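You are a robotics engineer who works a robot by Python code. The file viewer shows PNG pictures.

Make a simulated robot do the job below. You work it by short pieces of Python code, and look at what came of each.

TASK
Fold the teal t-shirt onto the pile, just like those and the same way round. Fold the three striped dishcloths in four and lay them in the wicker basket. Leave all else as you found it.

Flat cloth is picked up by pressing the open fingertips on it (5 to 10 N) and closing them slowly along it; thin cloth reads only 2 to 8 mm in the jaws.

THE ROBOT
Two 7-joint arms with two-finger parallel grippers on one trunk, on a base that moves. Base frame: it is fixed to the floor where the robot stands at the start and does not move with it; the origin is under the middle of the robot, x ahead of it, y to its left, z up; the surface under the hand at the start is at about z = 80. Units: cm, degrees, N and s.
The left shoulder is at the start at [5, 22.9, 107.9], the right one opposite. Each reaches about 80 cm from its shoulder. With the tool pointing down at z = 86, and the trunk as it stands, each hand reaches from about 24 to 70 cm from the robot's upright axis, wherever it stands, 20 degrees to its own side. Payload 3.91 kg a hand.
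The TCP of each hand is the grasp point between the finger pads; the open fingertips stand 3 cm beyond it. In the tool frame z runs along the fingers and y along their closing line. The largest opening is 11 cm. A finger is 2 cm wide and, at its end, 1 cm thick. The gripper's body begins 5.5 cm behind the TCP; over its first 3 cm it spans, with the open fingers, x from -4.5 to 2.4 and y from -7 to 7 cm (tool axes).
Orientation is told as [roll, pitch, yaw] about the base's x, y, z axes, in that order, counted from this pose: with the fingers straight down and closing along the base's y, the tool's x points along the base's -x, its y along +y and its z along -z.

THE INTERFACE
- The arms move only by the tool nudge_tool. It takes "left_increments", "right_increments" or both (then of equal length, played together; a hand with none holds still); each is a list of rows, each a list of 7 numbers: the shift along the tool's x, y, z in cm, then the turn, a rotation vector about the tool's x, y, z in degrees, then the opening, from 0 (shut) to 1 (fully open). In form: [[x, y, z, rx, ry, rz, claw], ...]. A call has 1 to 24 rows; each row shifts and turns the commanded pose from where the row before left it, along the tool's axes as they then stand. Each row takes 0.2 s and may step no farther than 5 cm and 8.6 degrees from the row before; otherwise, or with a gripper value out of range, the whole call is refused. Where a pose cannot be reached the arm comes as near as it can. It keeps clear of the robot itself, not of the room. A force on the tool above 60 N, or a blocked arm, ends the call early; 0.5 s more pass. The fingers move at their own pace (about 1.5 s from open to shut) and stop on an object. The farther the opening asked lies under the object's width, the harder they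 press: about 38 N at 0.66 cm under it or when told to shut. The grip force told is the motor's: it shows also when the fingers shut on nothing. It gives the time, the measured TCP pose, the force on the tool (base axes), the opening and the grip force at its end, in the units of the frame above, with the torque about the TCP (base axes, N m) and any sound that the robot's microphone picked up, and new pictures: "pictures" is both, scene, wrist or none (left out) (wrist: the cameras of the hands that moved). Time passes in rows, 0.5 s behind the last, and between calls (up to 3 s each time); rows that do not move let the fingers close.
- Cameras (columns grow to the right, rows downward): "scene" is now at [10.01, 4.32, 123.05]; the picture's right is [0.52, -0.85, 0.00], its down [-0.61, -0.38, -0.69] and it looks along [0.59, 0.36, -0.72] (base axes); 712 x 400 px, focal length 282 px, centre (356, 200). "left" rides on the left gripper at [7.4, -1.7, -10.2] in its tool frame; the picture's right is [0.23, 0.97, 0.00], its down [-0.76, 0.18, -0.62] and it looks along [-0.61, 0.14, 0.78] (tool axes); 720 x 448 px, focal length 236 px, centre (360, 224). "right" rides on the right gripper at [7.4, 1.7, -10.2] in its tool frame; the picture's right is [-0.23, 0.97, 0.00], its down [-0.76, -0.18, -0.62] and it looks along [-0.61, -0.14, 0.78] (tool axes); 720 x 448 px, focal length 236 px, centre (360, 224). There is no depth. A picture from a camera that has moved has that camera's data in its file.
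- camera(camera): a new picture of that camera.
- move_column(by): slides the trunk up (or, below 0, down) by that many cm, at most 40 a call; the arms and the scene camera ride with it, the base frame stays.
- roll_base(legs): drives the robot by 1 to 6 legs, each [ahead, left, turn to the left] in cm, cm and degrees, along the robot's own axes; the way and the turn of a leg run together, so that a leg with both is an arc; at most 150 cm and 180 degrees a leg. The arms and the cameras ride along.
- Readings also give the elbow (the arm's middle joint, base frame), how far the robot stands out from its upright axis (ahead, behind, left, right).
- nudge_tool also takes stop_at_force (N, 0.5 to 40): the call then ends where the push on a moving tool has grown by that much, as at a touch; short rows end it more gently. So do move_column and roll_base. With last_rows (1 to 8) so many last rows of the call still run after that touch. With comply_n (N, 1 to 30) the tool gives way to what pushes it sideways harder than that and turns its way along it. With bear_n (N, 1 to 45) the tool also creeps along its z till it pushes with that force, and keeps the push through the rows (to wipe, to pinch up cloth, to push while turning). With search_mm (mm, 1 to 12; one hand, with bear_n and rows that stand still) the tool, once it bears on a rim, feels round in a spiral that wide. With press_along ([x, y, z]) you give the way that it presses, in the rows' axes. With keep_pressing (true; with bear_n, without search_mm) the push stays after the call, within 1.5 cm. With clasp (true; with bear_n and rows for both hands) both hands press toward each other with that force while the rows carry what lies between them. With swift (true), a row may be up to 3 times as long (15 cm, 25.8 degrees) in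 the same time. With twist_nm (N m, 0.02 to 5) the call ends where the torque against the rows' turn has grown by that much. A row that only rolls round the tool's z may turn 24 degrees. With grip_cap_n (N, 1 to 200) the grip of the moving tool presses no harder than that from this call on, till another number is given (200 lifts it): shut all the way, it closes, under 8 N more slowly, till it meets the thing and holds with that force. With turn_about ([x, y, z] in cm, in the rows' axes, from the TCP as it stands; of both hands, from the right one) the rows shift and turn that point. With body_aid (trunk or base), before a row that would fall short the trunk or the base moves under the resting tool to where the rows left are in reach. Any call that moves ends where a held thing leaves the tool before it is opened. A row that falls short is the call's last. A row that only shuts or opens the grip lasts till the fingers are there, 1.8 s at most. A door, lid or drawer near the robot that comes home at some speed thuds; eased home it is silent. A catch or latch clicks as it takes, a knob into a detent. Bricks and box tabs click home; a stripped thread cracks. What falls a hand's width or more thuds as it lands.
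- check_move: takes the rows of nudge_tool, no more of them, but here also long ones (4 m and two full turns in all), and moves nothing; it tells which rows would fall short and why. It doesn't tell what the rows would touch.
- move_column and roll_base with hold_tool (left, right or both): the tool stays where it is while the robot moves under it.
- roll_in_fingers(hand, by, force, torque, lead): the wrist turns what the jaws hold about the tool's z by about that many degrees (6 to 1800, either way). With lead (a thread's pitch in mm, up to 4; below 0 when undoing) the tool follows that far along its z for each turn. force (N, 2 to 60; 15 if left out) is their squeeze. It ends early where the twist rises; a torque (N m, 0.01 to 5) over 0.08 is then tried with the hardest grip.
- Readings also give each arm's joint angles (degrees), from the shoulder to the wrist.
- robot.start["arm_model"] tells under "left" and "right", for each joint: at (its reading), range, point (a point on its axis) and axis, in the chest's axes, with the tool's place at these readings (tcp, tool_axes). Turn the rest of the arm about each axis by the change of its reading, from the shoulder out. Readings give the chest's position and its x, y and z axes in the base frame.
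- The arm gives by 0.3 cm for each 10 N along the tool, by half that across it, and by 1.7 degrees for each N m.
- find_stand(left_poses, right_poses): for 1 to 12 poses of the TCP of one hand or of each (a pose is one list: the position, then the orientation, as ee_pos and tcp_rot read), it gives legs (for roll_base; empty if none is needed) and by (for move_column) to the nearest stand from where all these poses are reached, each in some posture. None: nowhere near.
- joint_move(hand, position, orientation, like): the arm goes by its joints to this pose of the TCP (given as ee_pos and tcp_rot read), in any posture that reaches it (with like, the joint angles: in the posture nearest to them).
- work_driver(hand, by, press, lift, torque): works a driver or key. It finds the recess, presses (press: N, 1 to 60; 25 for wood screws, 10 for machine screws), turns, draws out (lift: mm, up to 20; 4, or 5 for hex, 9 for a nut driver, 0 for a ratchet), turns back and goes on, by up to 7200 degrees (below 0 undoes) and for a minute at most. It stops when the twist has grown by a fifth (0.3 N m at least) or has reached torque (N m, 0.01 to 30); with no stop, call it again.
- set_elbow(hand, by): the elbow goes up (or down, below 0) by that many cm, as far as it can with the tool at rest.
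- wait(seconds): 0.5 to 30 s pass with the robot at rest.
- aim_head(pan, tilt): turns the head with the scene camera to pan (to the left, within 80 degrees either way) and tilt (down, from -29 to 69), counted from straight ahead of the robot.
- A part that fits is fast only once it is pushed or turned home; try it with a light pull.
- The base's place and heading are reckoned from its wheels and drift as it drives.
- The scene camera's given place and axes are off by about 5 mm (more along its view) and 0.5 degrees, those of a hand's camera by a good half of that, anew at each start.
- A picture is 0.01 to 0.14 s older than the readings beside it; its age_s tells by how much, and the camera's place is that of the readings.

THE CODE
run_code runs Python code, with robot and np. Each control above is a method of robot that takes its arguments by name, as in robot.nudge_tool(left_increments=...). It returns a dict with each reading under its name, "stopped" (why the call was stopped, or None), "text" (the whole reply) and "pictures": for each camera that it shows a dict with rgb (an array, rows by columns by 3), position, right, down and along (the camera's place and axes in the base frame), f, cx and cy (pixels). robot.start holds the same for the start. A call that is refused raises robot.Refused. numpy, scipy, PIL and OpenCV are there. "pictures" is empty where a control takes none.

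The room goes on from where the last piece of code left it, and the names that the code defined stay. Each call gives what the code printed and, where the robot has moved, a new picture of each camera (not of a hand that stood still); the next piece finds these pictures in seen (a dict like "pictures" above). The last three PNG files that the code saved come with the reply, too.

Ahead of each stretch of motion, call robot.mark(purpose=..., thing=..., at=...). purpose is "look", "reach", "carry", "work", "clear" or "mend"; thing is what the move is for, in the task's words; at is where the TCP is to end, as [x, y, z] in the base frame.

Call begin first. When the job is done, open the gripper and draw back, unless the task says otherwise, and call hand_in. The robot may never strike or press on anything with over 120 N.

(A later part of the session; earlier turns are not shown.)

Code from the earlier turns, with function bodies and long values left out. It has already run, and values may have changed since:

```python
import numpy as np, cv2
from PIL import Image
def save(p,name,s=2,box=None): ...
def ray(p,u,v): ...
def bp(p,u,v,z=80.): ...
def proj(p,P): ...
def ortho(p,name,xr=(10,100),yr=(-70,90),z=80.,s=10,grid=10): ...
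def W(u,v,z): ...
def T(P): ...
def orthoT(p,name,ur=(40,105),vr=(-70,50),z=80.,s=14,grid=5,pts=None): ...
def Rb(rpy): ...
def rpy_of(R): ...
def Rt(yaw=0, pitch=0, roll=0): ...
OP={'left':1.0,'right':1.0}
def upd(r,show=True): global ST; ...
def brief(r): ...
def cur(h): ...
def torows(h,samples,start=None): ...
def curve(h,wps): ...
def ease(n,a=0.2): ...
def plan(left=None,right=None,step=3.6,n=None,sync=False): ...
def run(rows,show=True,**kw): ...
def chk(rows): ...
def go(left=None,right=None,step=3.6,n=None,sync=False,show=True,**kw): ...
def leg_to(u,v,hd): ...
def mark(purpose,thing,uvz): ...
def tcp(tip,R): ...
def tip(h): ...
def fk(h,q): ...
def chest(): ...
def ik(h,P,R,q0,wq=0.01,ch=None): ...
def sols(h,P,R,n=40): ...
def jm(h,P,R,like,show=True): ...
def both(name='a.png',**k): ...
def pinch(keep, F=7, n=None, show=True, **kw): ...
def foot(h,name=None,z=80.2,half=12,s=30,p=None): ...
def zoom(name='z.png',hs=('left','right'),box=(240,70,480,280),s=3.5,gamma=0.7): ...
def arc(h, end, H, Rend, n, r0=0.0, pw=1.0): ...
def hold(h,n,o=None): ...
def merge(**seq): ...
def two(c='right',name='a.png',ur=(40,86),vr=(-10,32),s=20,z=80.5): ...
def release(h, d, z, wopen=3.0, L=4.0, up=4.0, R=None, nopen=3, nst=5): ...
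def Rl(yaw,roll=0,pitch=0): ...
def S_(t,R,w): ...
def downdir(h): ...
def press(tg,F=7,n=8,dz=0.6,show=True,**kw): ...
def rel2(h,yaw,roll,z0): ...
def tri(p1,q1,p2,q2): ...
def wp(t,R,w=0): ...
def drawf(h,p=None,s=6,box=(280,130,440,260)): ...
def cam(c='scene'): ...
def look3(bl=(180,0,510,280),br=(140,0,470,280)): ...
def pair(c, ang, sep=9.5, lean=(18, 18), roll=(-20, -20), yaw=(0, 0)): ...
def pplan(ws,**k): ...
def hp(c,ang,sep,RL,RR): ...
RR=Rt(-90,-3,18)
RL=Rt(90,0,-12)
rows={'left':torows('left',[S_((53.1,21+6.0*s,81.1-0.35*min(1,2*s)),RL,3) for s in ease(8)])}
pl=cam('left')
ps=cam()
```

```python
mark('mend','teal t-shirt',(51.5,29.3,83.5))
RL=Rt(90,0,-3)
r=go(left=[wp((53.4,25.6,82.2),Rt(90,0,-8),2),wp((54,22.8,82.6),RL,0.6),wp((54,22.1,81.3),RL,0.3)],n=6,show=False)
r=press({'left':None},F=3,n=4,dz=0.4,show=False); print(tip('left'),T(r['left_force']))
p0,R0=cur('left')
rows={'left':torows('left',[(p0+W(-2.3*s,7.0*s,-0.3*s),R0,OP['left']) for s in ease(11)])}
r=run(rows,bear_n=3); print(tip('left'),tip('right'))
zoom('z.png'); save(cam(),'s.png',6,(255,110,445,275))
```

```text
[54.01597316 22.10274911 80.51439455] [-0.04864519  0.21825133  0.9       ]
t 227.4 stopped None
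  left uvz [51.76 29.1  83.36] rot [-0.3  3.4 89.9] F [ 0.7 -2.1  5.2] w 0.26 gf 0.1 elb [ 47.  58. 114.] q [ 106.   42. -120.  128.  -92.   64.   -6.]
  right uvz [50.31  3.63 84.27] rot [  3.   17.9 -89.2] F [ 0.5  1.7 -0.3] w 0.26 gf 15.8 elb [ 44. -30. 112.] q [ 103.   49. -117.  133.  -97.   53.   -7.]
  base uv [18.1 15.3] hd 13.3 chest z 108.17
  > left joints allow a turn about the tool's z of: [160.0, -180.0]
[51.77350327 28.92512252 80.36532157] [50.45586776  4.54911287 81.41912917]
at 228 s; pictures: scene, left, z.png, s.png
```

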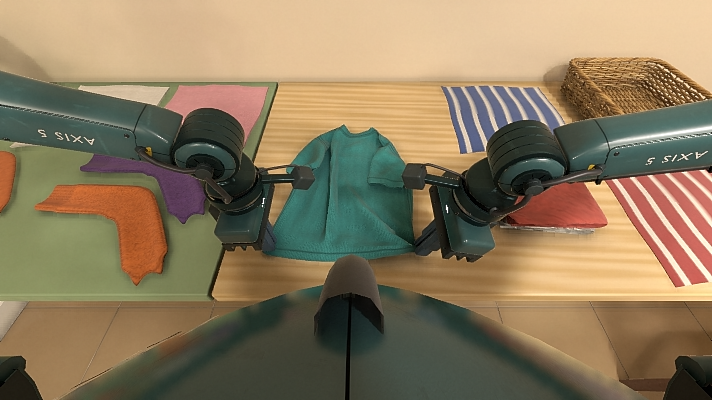

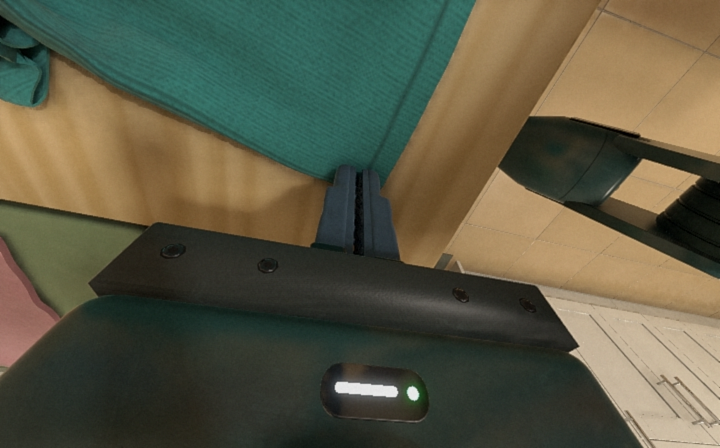

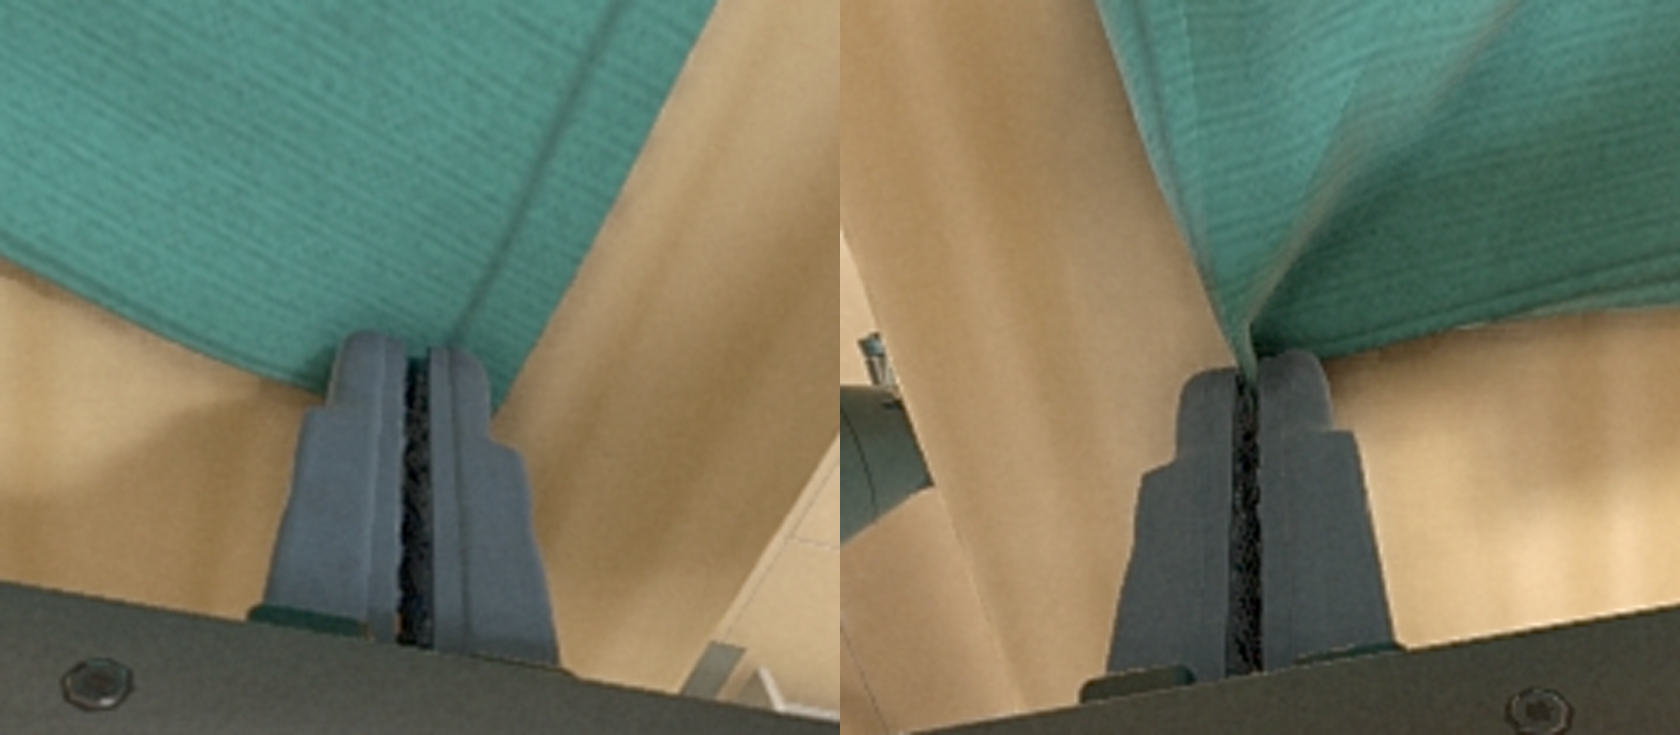

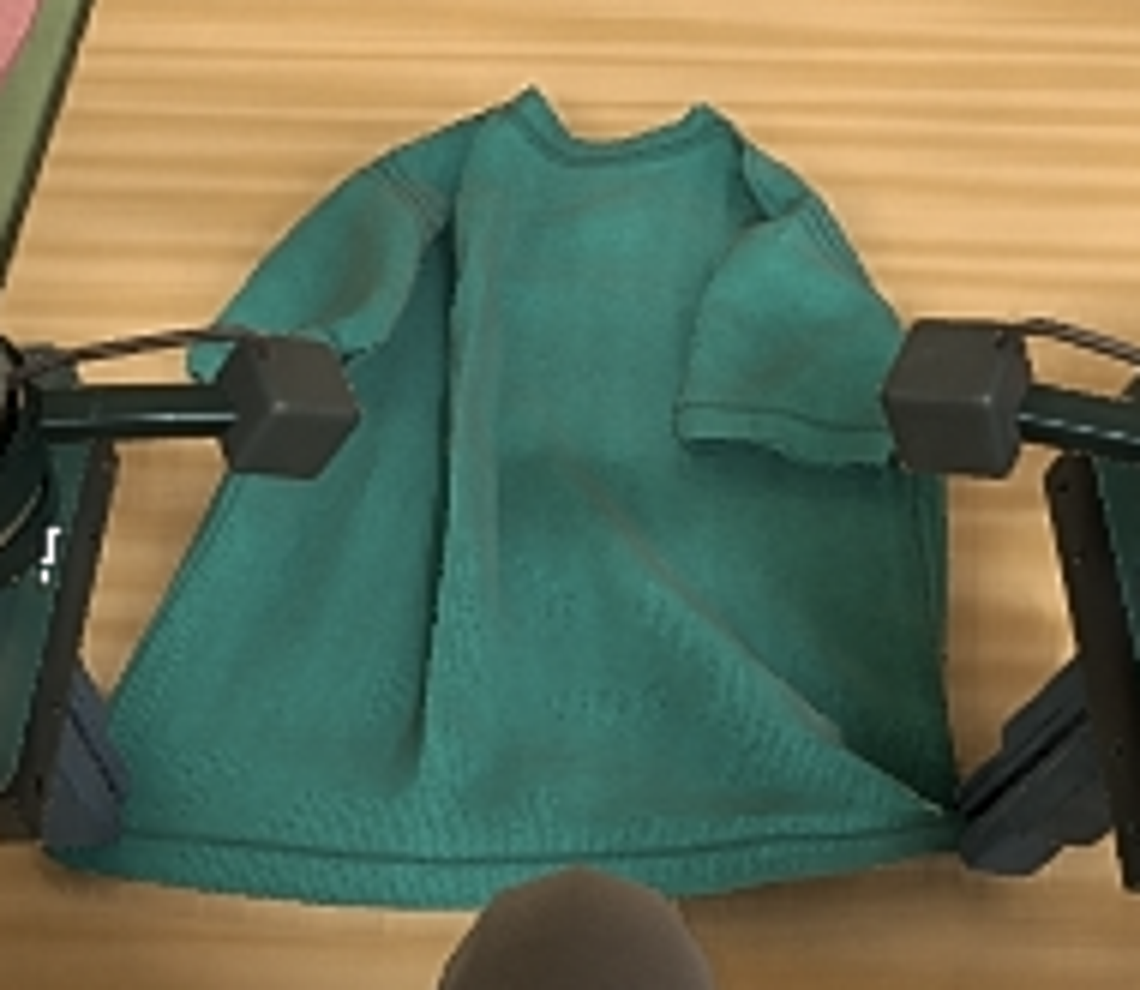

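```python
mark('mend','teal t-shirt',(48,4,84))
rows={}
for h,dv in(('left',-0.9),('right',-0.6)):
    p0,R0=cur(h); du=-3.0 if h=='left' else -2.2
    rows[h]=torows(h,[(p0+W(du*s,dv*s,0),R0,OP[h]) for s in ease(5)])
r=run(rows,False)
tl=tip('left'); R0=cur('left')[1]
mark('clear','teal t-shirt',(46,4,88))
rr=release('right',(-1,0),81.1,wopen=2.4,L=1.2,up=3.5,nst=2)
rl=torows('left',[S_(tl+[0,0,dz],R0,w) for dz,w in((0.5,0.3),(1.5,0.6),(3,1.2),(4.5,2))])
r=run(merge(left=rl,right=rr),False)
RL=Rt(90,0,-10); RR=Rt(-100,0,10)
rows=plan(left=[wp((56,29,88),Rt(90,0,-8),3),wp((65,28,87),RL,3)],right=[wp((54,6,88),Rt(-95,0,14),3),wp((63,9.5,87),RR,3)])
chk(rows); mark('reach','teal t-shirt',(65,28,90)); r=run(rows)
pl,pr,ps=cam('left'),cam('right'),cam()
Image.fromarray(np.hstack([drawf('left',pl,s=2.6,box=(200,0,500,240)),drawf('right',pr,s=2.6,box=(240,0,540,240))])).save('a.png')
Image.fromarray(np.hstack([orthoT(pl,None,ur=(58,84),vr=(14,36),s=32,z=81,grid=2),orthoT(pr,None,ur=(58,84),vr=(-2,20),s=32,z=81,grid=2)])).save('o.png')
save(ps,'s.png',6,(255,110,445,285))
```

```text
rows 7 | every row is in reach
t 232.8 stopped None
  left uvz [64.95 28.43 89.99] rot [-0.1  9.6 89.9] F [-0.4  0.1  0.2] w 2.89 gf 0.1 elb [ 48.  56. 114.] q [ 106.   38. -110.  100.  -74.   70.  -33.]
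  right uvz [63.02  9.17 89.97] rot [ -1.8   9.9 -99.7] F [ 0.3  0.1 -0.1] w 3.03 gf 0.1 elb [ 50. -20. 115.] q [ 106.   27. -109.   99.  -73.   67.  -14.]
  base uv [18.1 15.3] hd 13.3 chest z 108.18
  > left joints allow a turn about the tool's z of: [140.0, -220.0]
  > right joints allow a turn about the tool's z of: [210.0, -160.0]
at 233 s; pictures: scene, right, left, a.png, o.png, s.png
```

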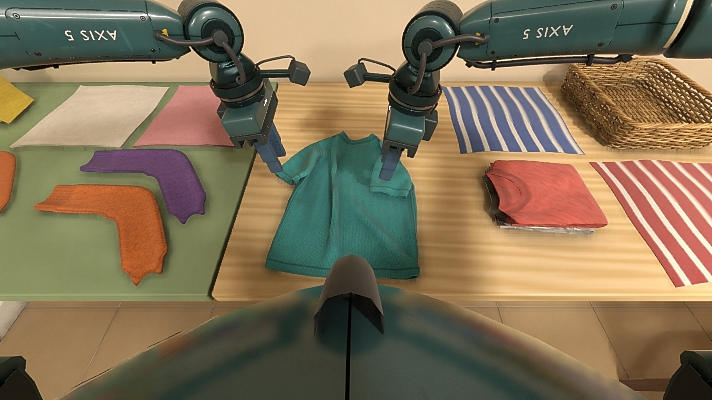

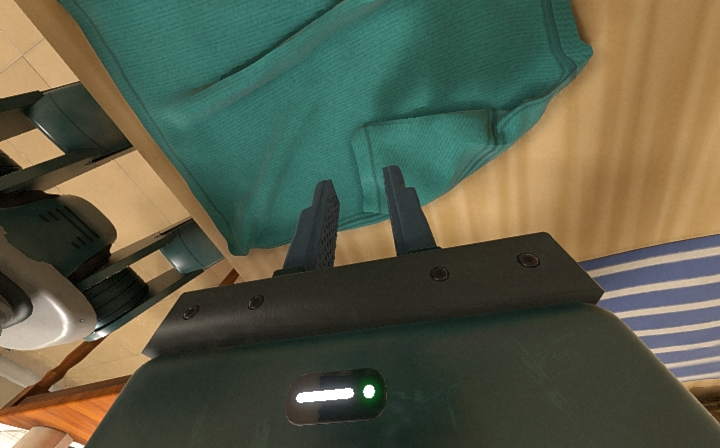

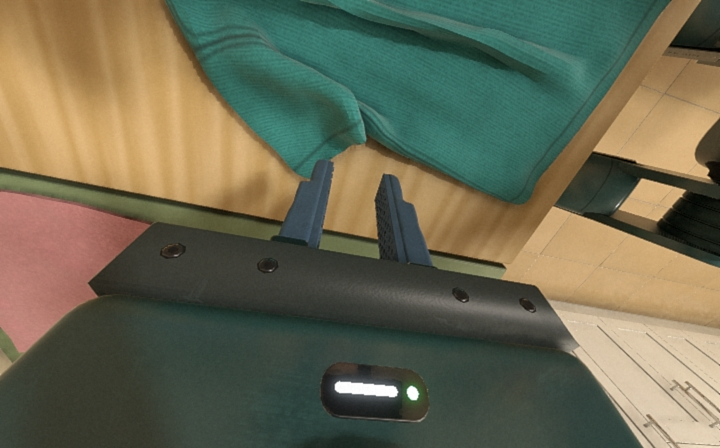

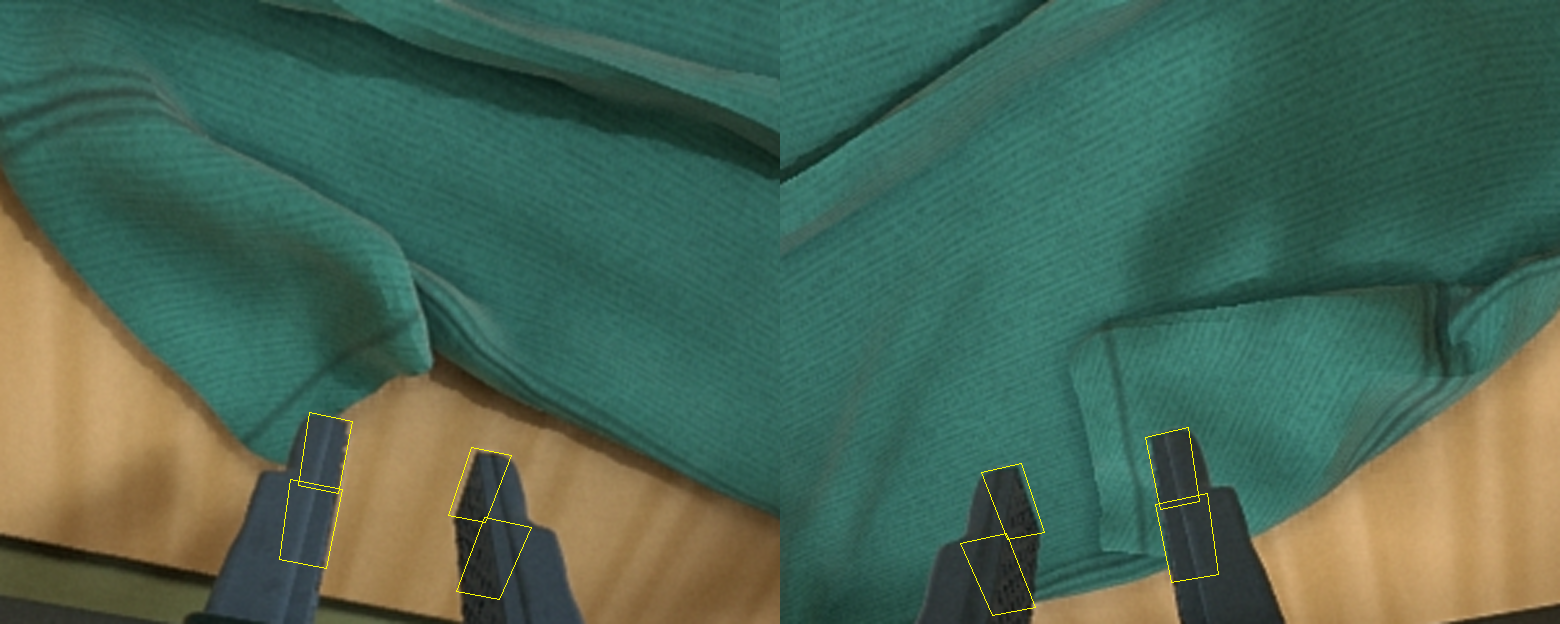

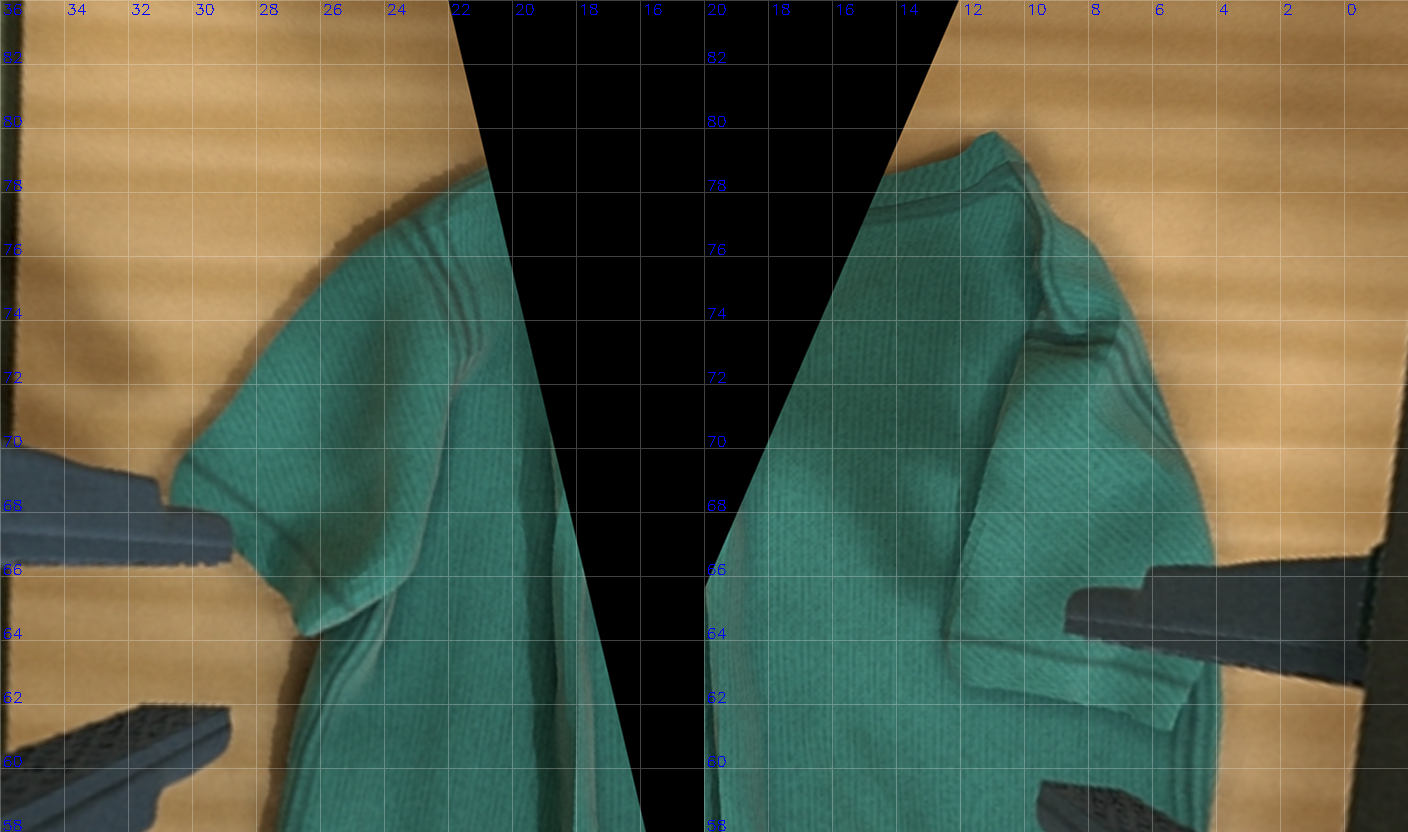

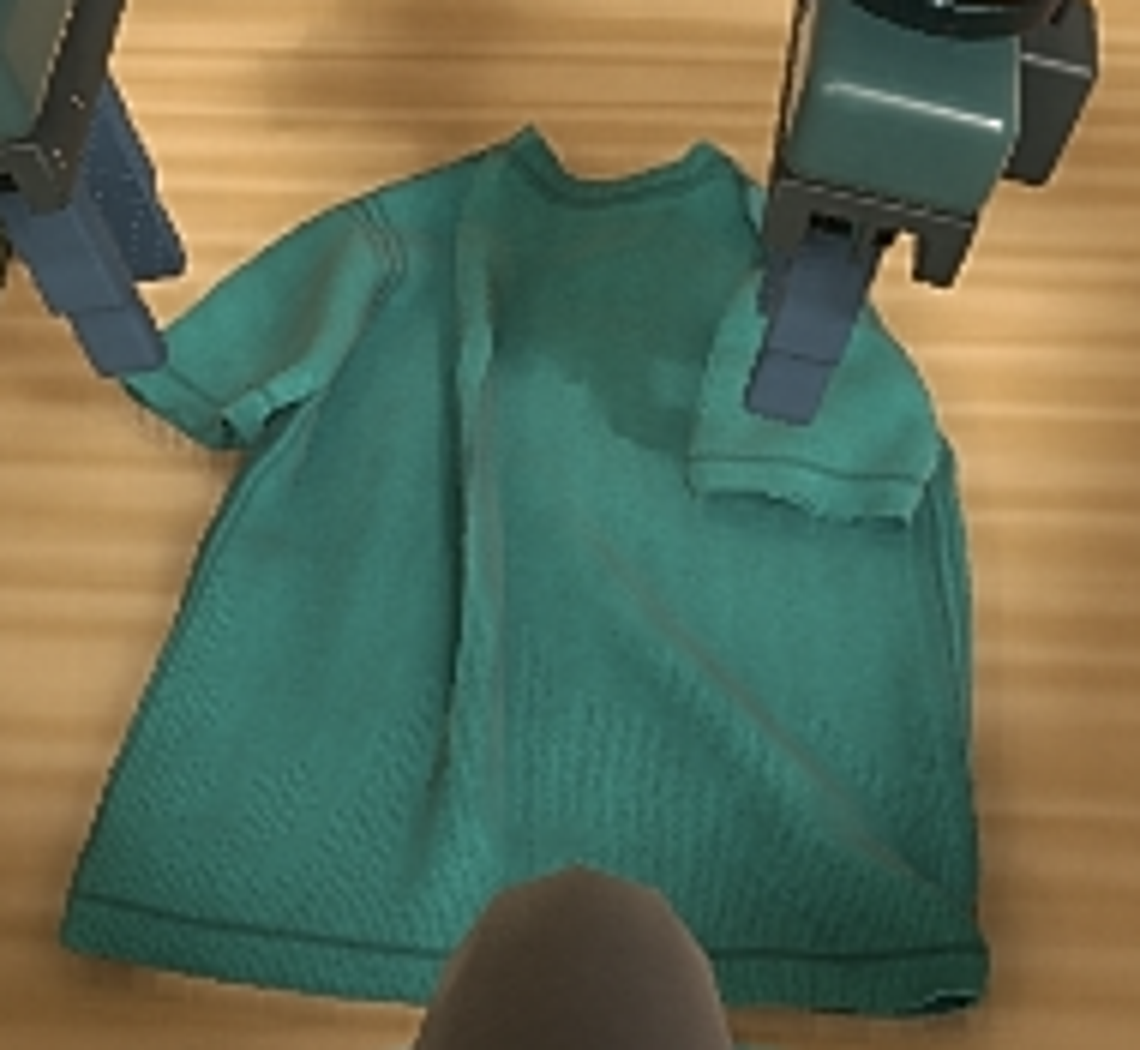

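```python
RL=Rl(45,-3,0); RR=Rl(-102,5,0)
mark('reach','teal t-shirt',(67.6,28.5,83.3))
rows=plan(left=[wp((67.2,28.6,83.5),Rl(55,-3,0),3),wp((67.6,28.45,81.0),RL,3)],right=[wp((63.2,9.6,84),RR,3),wp((63.3,9.6,81.3),RR,3)])
r=run(rows,False)
r=press({'left':None,'right':None},F=4,n=6,dz=0.5); print(tip('left'),tip('right'))
r=pinch({'left':(0.707,-0.707),'right':(0.98,-0.2)},F=4); print(tip('left'),tip('right'))
zoom('z.png')
```

```text
t 236.3 stopped None
  left uvz [67.51 28.51 83.17] rot [-3.3  0.  45. ] F [-0.2  0.8  4.7] w 2.85 gf 0.0 elb [ 50.  53. 112.] q [  99.   32. -113.   93.  -84.   68.  -76.]
  right uvz [63.06  9.65 83.51] rot [   5.1    0.  -102.1] F [0.8 0.5 4.6] w 3.03 gf 0.0 elb [ 52. -16. 114.] q [ 104.   18. -117.   98.  -85.   66.   -2.]
  base uv [18.1 15.3] hd 13.3 chest z 108.13
  > left joints allow a turn about the tool's z of: [90.0, -260.0]
  > right joints allow a turn about the tool's z of: [170.0, -170.0]
[67.63570766 28.39185791 80.17497455] [63.31877862  9.59567554 80.5218768 ]
t 243.1 stopped None
  left uvz [68.46 27.66 83.19] rot [-3.4  0.1 45.1] F [-0.2  0.4  4.1] w 0.3 gf 38.0 elb [ 51.  52. 111.] q [  98.   30. -112.   90.  -83.   68.  -77.]
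  right uvz [64.3   9.38 83.55] rot [   5.3    0.2 -102.1] F [-0.3  0.9  3.9] w 0.33 gf 13.5 elb [ 52. -16. 114.] q [ 103.   18. -117.   96.  -85.   66.   -4.]
  base uv [18.1 15.3] hd 13.3 chest z 108.12
  > left joints allow a turn about the tool's z of: [90.0, -260.0]
  > right joints allow a turn about the tool's z of: [190.0, -160.0]
[68.57751177 27.53154932 80.19528508] [64.57311398  9.335256   80.5628441 ]
at 243 s; pictures: scene, right, left, z.png
```

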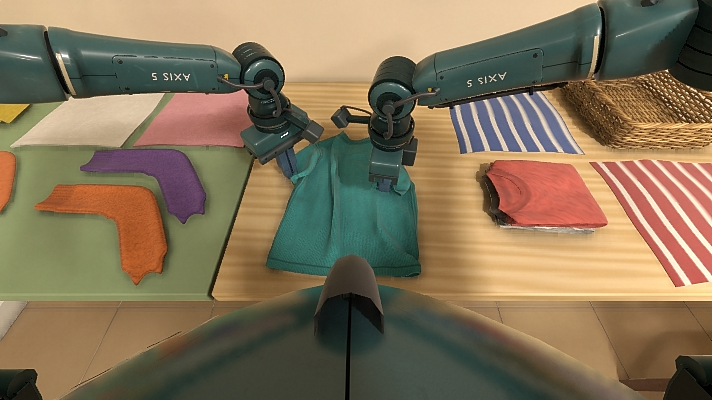

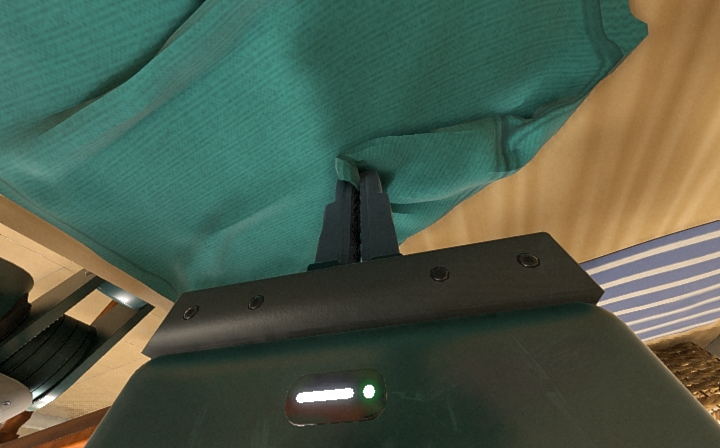

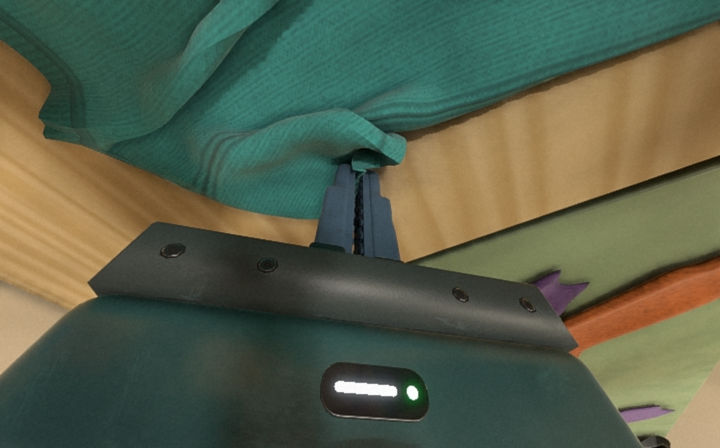

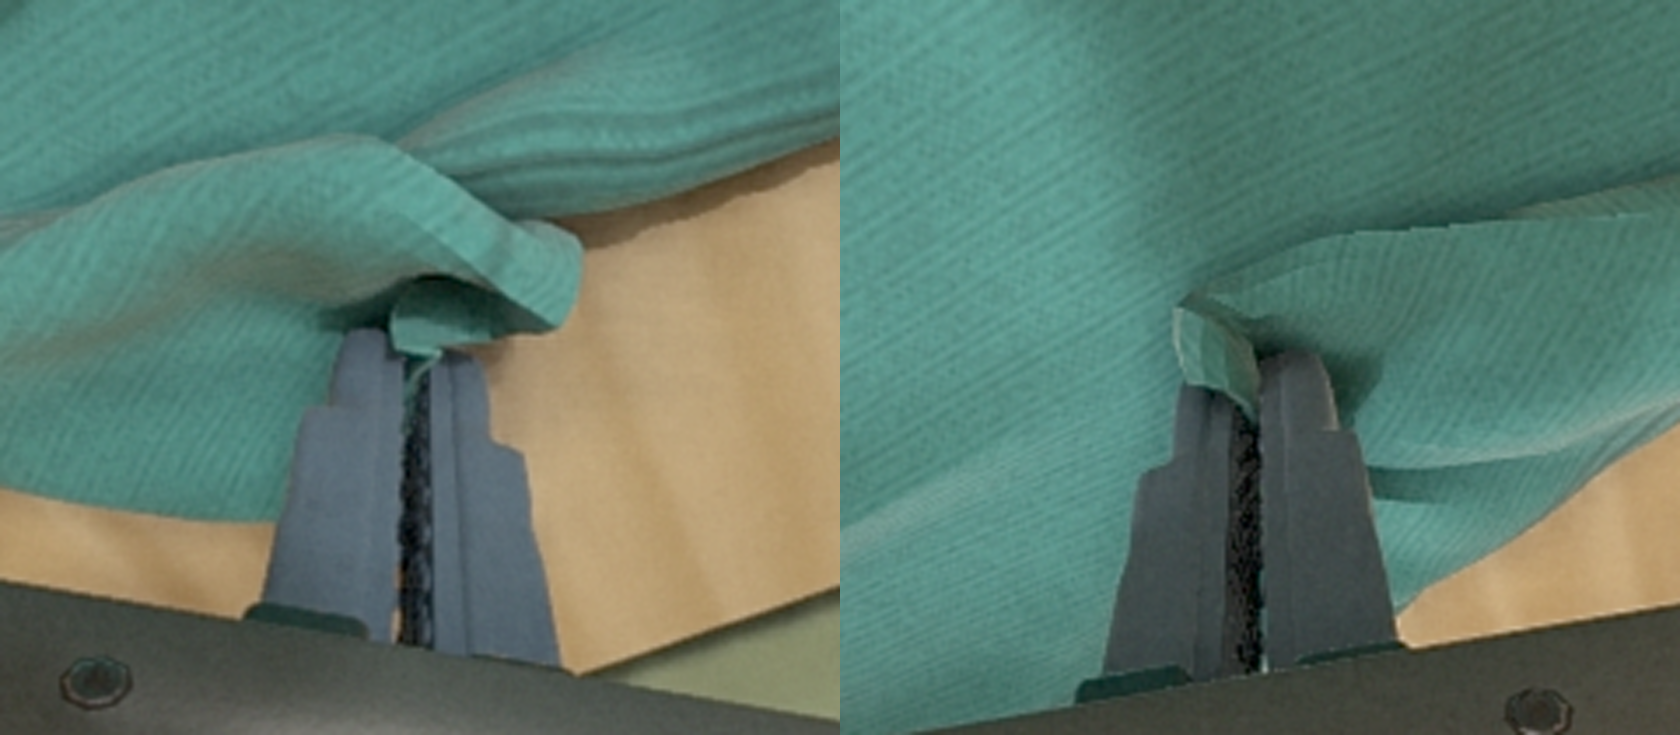

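```python
mark('mend','teal t-shirt',(69.2,-2.6,84.4))
rows=plan(left=[wp((68.6,28,81.8),Rl(45,0,0)),wp((68.7,29,82.2),Rl(45,0,0)),wp((68.8,31,82),Rl(45,0,0)),wp((69,33.3,81.4),Rl(48,0,0))],
          right=[wp((64.8,8.6,84),Rl(-115,0,0)),wp((65.8,5.3,86.3),Rl(-150,0,0)),wp((67.6,0.8,85),Rl(-190,0,0)),wp((69.2,-2.6,81.4),Rl(-220,0,0))],sync=True,step=3.6)
c=chk(rows)
if 'every row' in c['text']:
    r=run(rows); print(tip('left'),tip('right'))
    zoom('z.png',box=(200,0,520,240),s=2.4); ps=cam(); save(ps,'s.png',5,(230,100,480,290)); orthoT(ps,'o.png',ur=(42,86),vr=(-10,40),s=20,z=80.5)
```

```text
rows 23 | every row is in reach
t 248.2 stopped None
  left uvz [68.93 33.31 84.33] rot [ 0.2  0.3 47.9] F [ 0.  -0.4 -0.3] w 0.3 gf 38.1 elb [ 49.  54. 112.] q [ 100.   36. -113.   89.  -81.   73.  -81.]
  right uvz [69.2  -2.65 84.1 ] rot [ 3.0e-01 -1.0e-01  1.4e+02] F [ 0.3  0.4 -0.2] w 0.33 gf 12.8 elb [ 50. -22. 115.] q [ 108.   29. -126.   87.  -71.   65.   88.]
  base uv [18.1 15.3] hd 13.3 chest z 108.15
  > left joints allow a turn about the tool's z of: [90.0, -260.0]
  > right joints allow a turn about the tool's z of: [90.0, -260.0]
[68.90866664 33.31001056 81.3300594 ] [69.19027276 -2.65946222 81.10004569]
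at 248 s; pictures: scene, right, left, z.png, s.png, o.png
```

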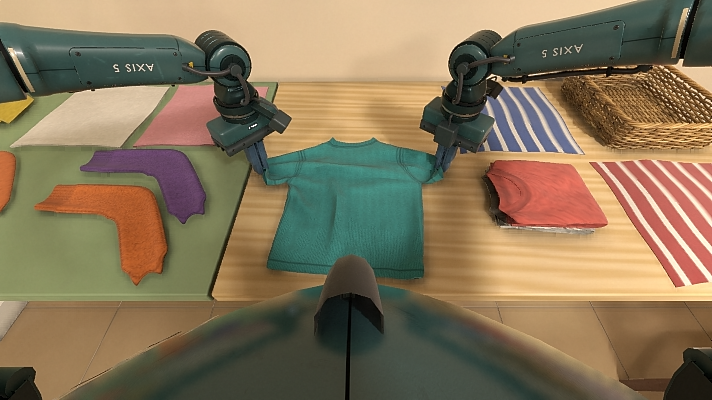

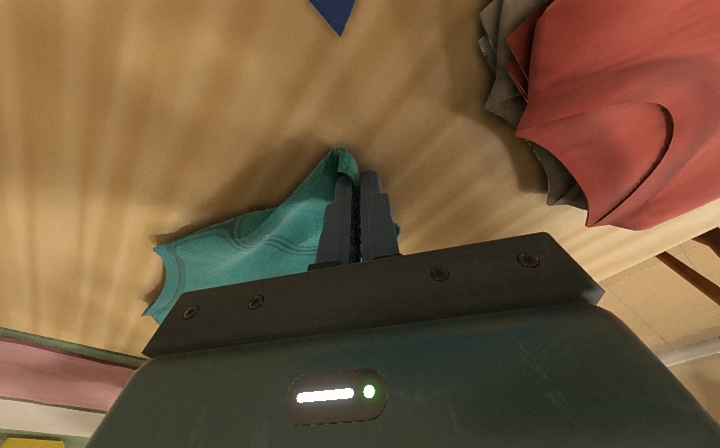

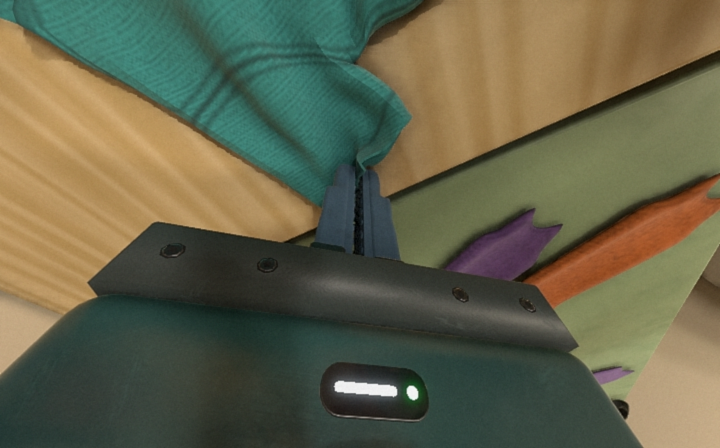

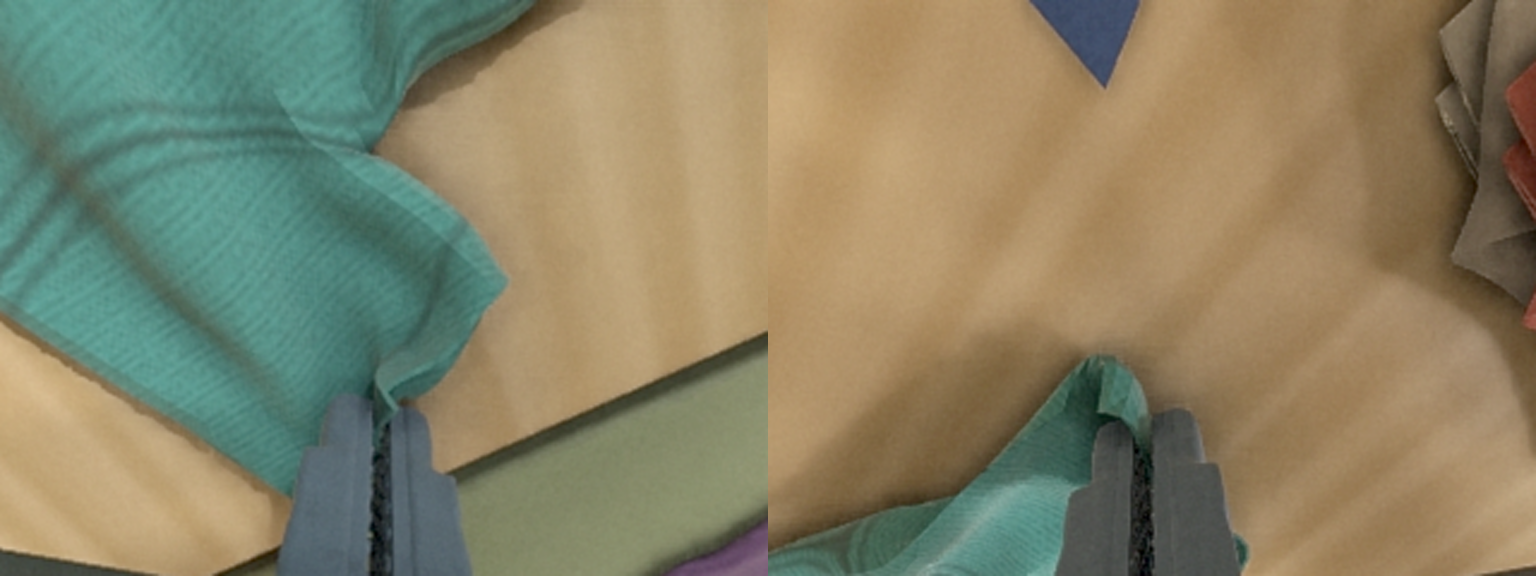

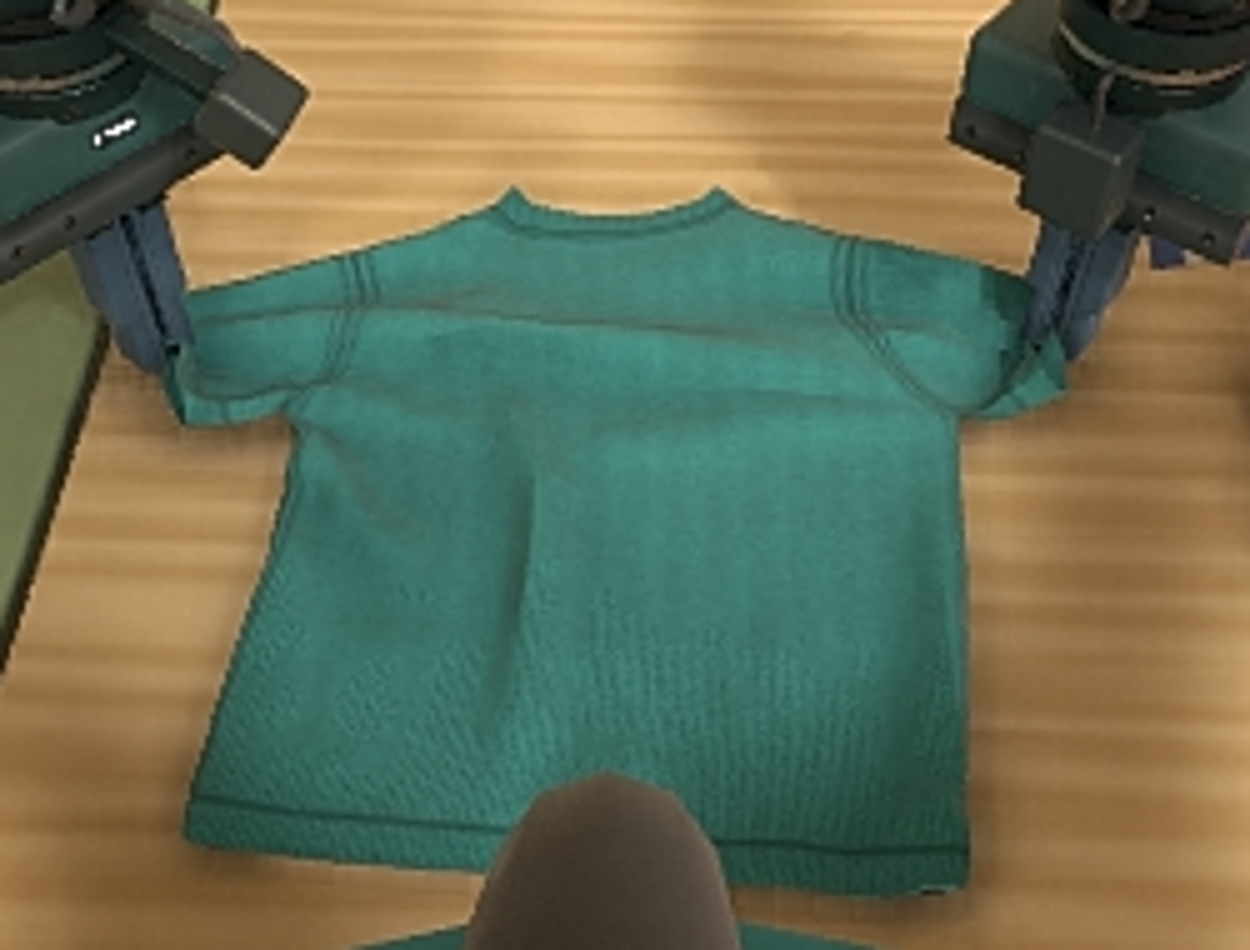

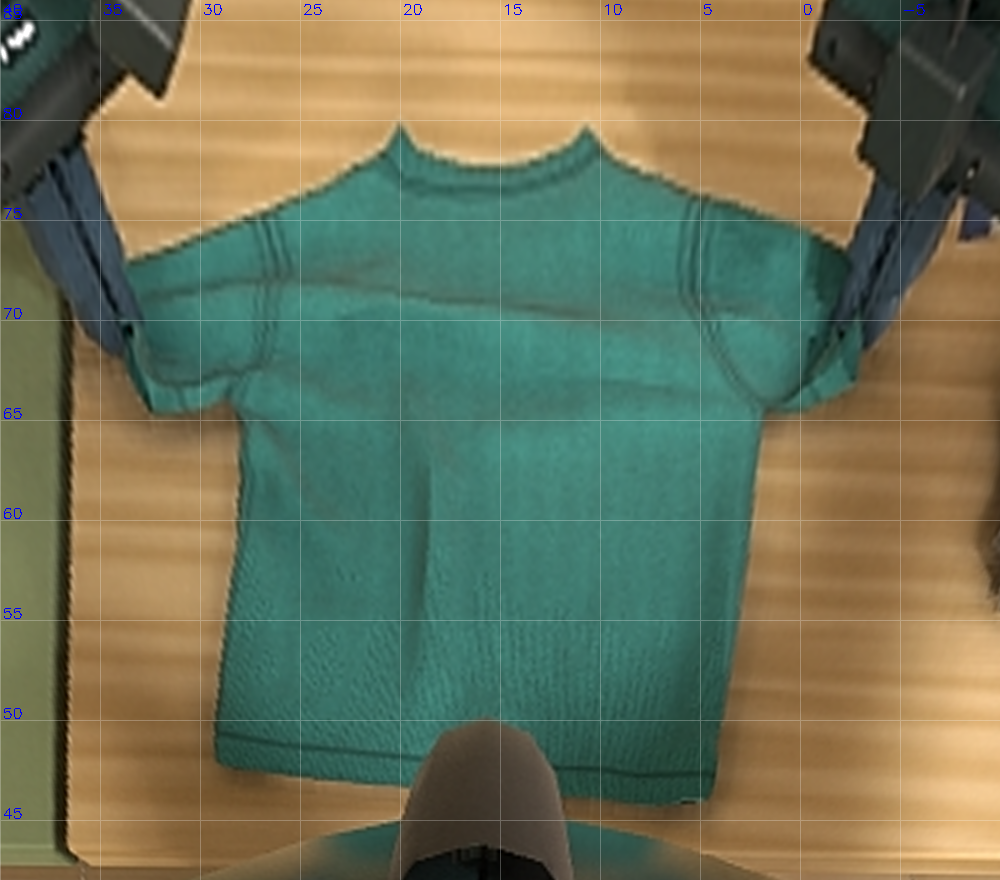

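```python
mark('mend','teal t-shirt',(68.6,-3.2,84))
r=go(left=[wp((70.6,33.3,81.2),Rl(45,0,0))],right=[wp((68.8,-3.0,81.1),Rl(-222,0,0))],n=3,show=False)
mark('clear','teal t-shirt',(65,-7,88))
r=run({'right':release('right',(-0.6,-0.8),80.9,wopen=2.4,L=2.0,up=4,nst=3)},False)
for yaw in (-184,):
    rows=plan(right=[wp((60,4,89),Rl(-200,0,0),2.6),wp((51,22,88),Rl(yaw,0,0),2.6),wp((49.6,28,84),Rl(yaw,2,0),2.6)])
    c=chk(rows)
if 'every row' in c['text']:
    mark('reach','teal t-shirt',(49.6,28,87)); r=run(rows)
    ps=cam(); orthoT(ps,'o.png',ur=(42,86),vr=(-10,40),s=20,z=80.5); foot('right','f.png',z=80.4,half=9,s=40)
```

```text
rows 14 | every row is in reach
t 254.7 stopped None
  left uvz [70.61 33.29 84.15] rot [-0.1 -0.3 45.1] F [-0.1  0.  -0.2] w 0.3 gf 38.0 elb [ 50.  53. 111.] q [  99.   34. -112.   84.  -81.   73.  -86.]
  right uvz [49.42 28.21 86.98] rot [  1.8   0.3 176.1] F [ 0.3 -0.3  0. ] w 2.66 gf 0.1 elb [ 51.   1. 117.] q [ 109.  -13. -110.   92.  -70.   68.  101.]
  base uv [18.1 15.3] hd 13.3 chest z 108.14
  > right joints allow a turn about the tool's z of: [80.0, -270.0]
at 255 s; pictures: scene, right, left, o.png, f.png
```

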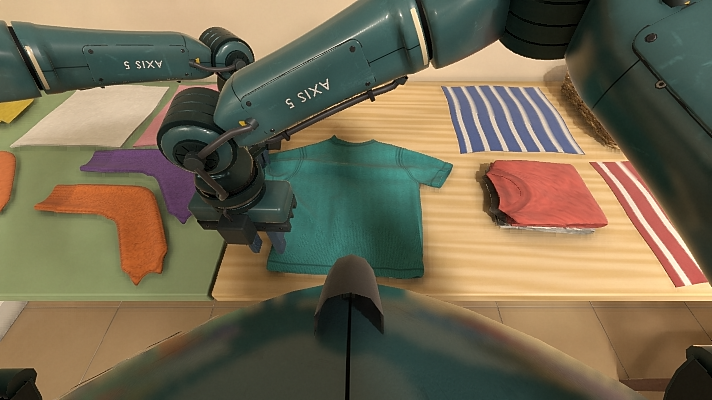

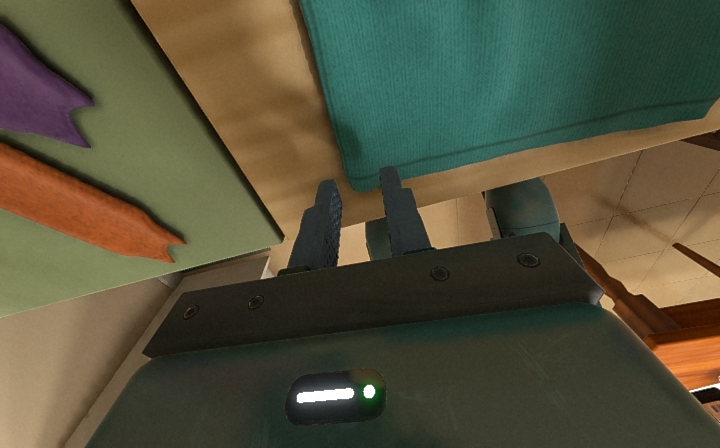

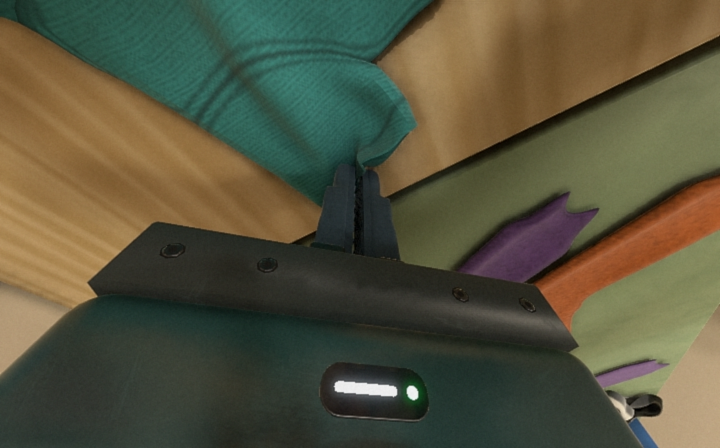

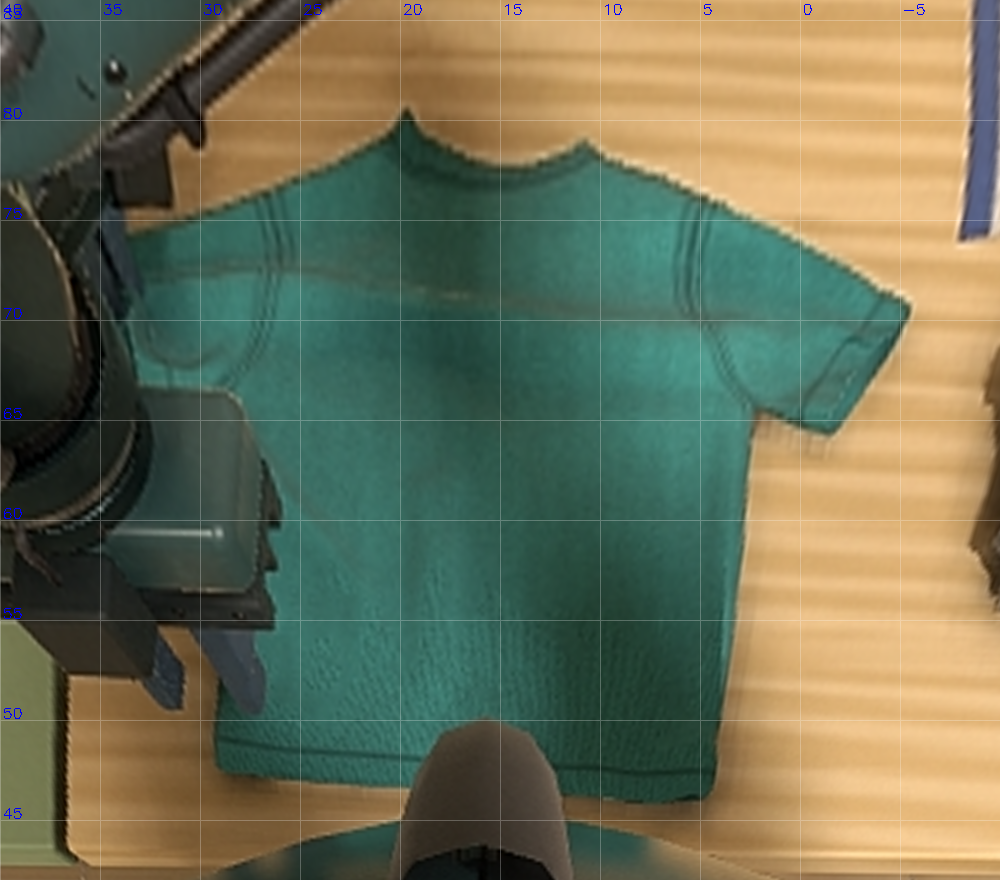

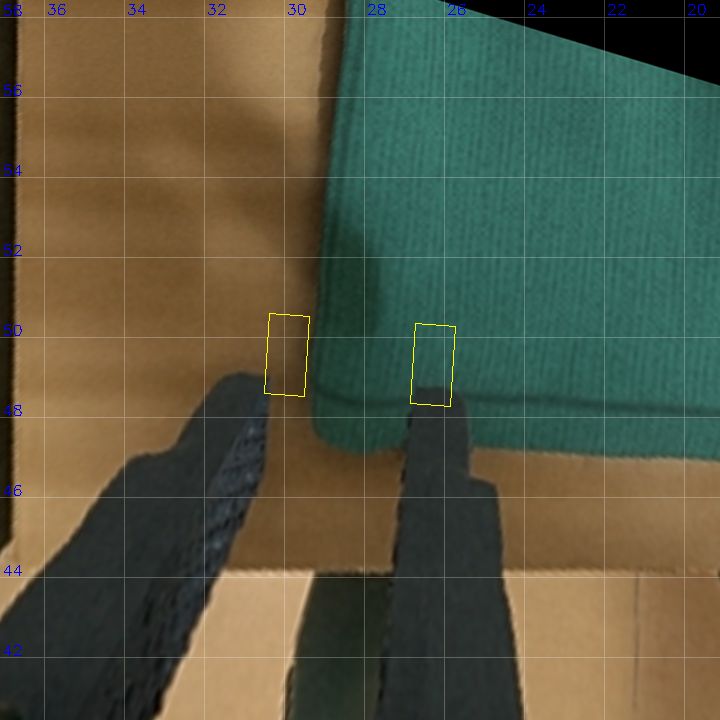

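```python
RR=Rl(-184,2.5,0)
mark('reach','teal t-shirt',(48.9,28.4,83.3))
r=go(right=[wp((48.9,28.4,80.9),RR,2.6)],n=3,show=False)
r=press({'right':None},F=6,n=5,dz=0.5,show=False); print(tip('right'))
r=pinch({'right':(-0.07,-1)},F=6); print(tip('right'))
tr=tip('right')
rows={'left':arc('left',(69.4,11.8,81.6),8.5,Rt(-28,0,14),16),'right':arc('right',(48.3,2*24.3-tr[1],81.5),3.0,Rt(-184,0,18),16)}
c=chk(rows)
zoom('z.png')
```

```text
[48.92989771 28.33939207 80.19358615]
t 263.5 stopped None
  left uvz [70.61 33.29 84.15] rot [-0.1 -0.3 45.1] F [ 0.1  0.1 -0.4] w 0.3 gf 38.2 elb [ 50.  53. 111.] q [  99.   34. -112.   84.  -81.   73.  -86.]
  right uvz [48.86 27.36 83.26] rot [2.60e+00 1.00e-01 1.76e+02] F [0.9 1.4 5.3] w 0.33 gf 9.2 elb [ 51.   1. 116.] q [ 106.  -14. -114.   93.  -73.   65.  103.]
  base uv [18.1 15.3] hd 13.3 chest z 108.14
  > right joints allow a turn about the tool's z of: [70.0, -270.0]
[48.85663058 27.22613057 80.26309286]
rows 16 | every row is in reach
at 264 s; pictures: scene, right, z.png
```

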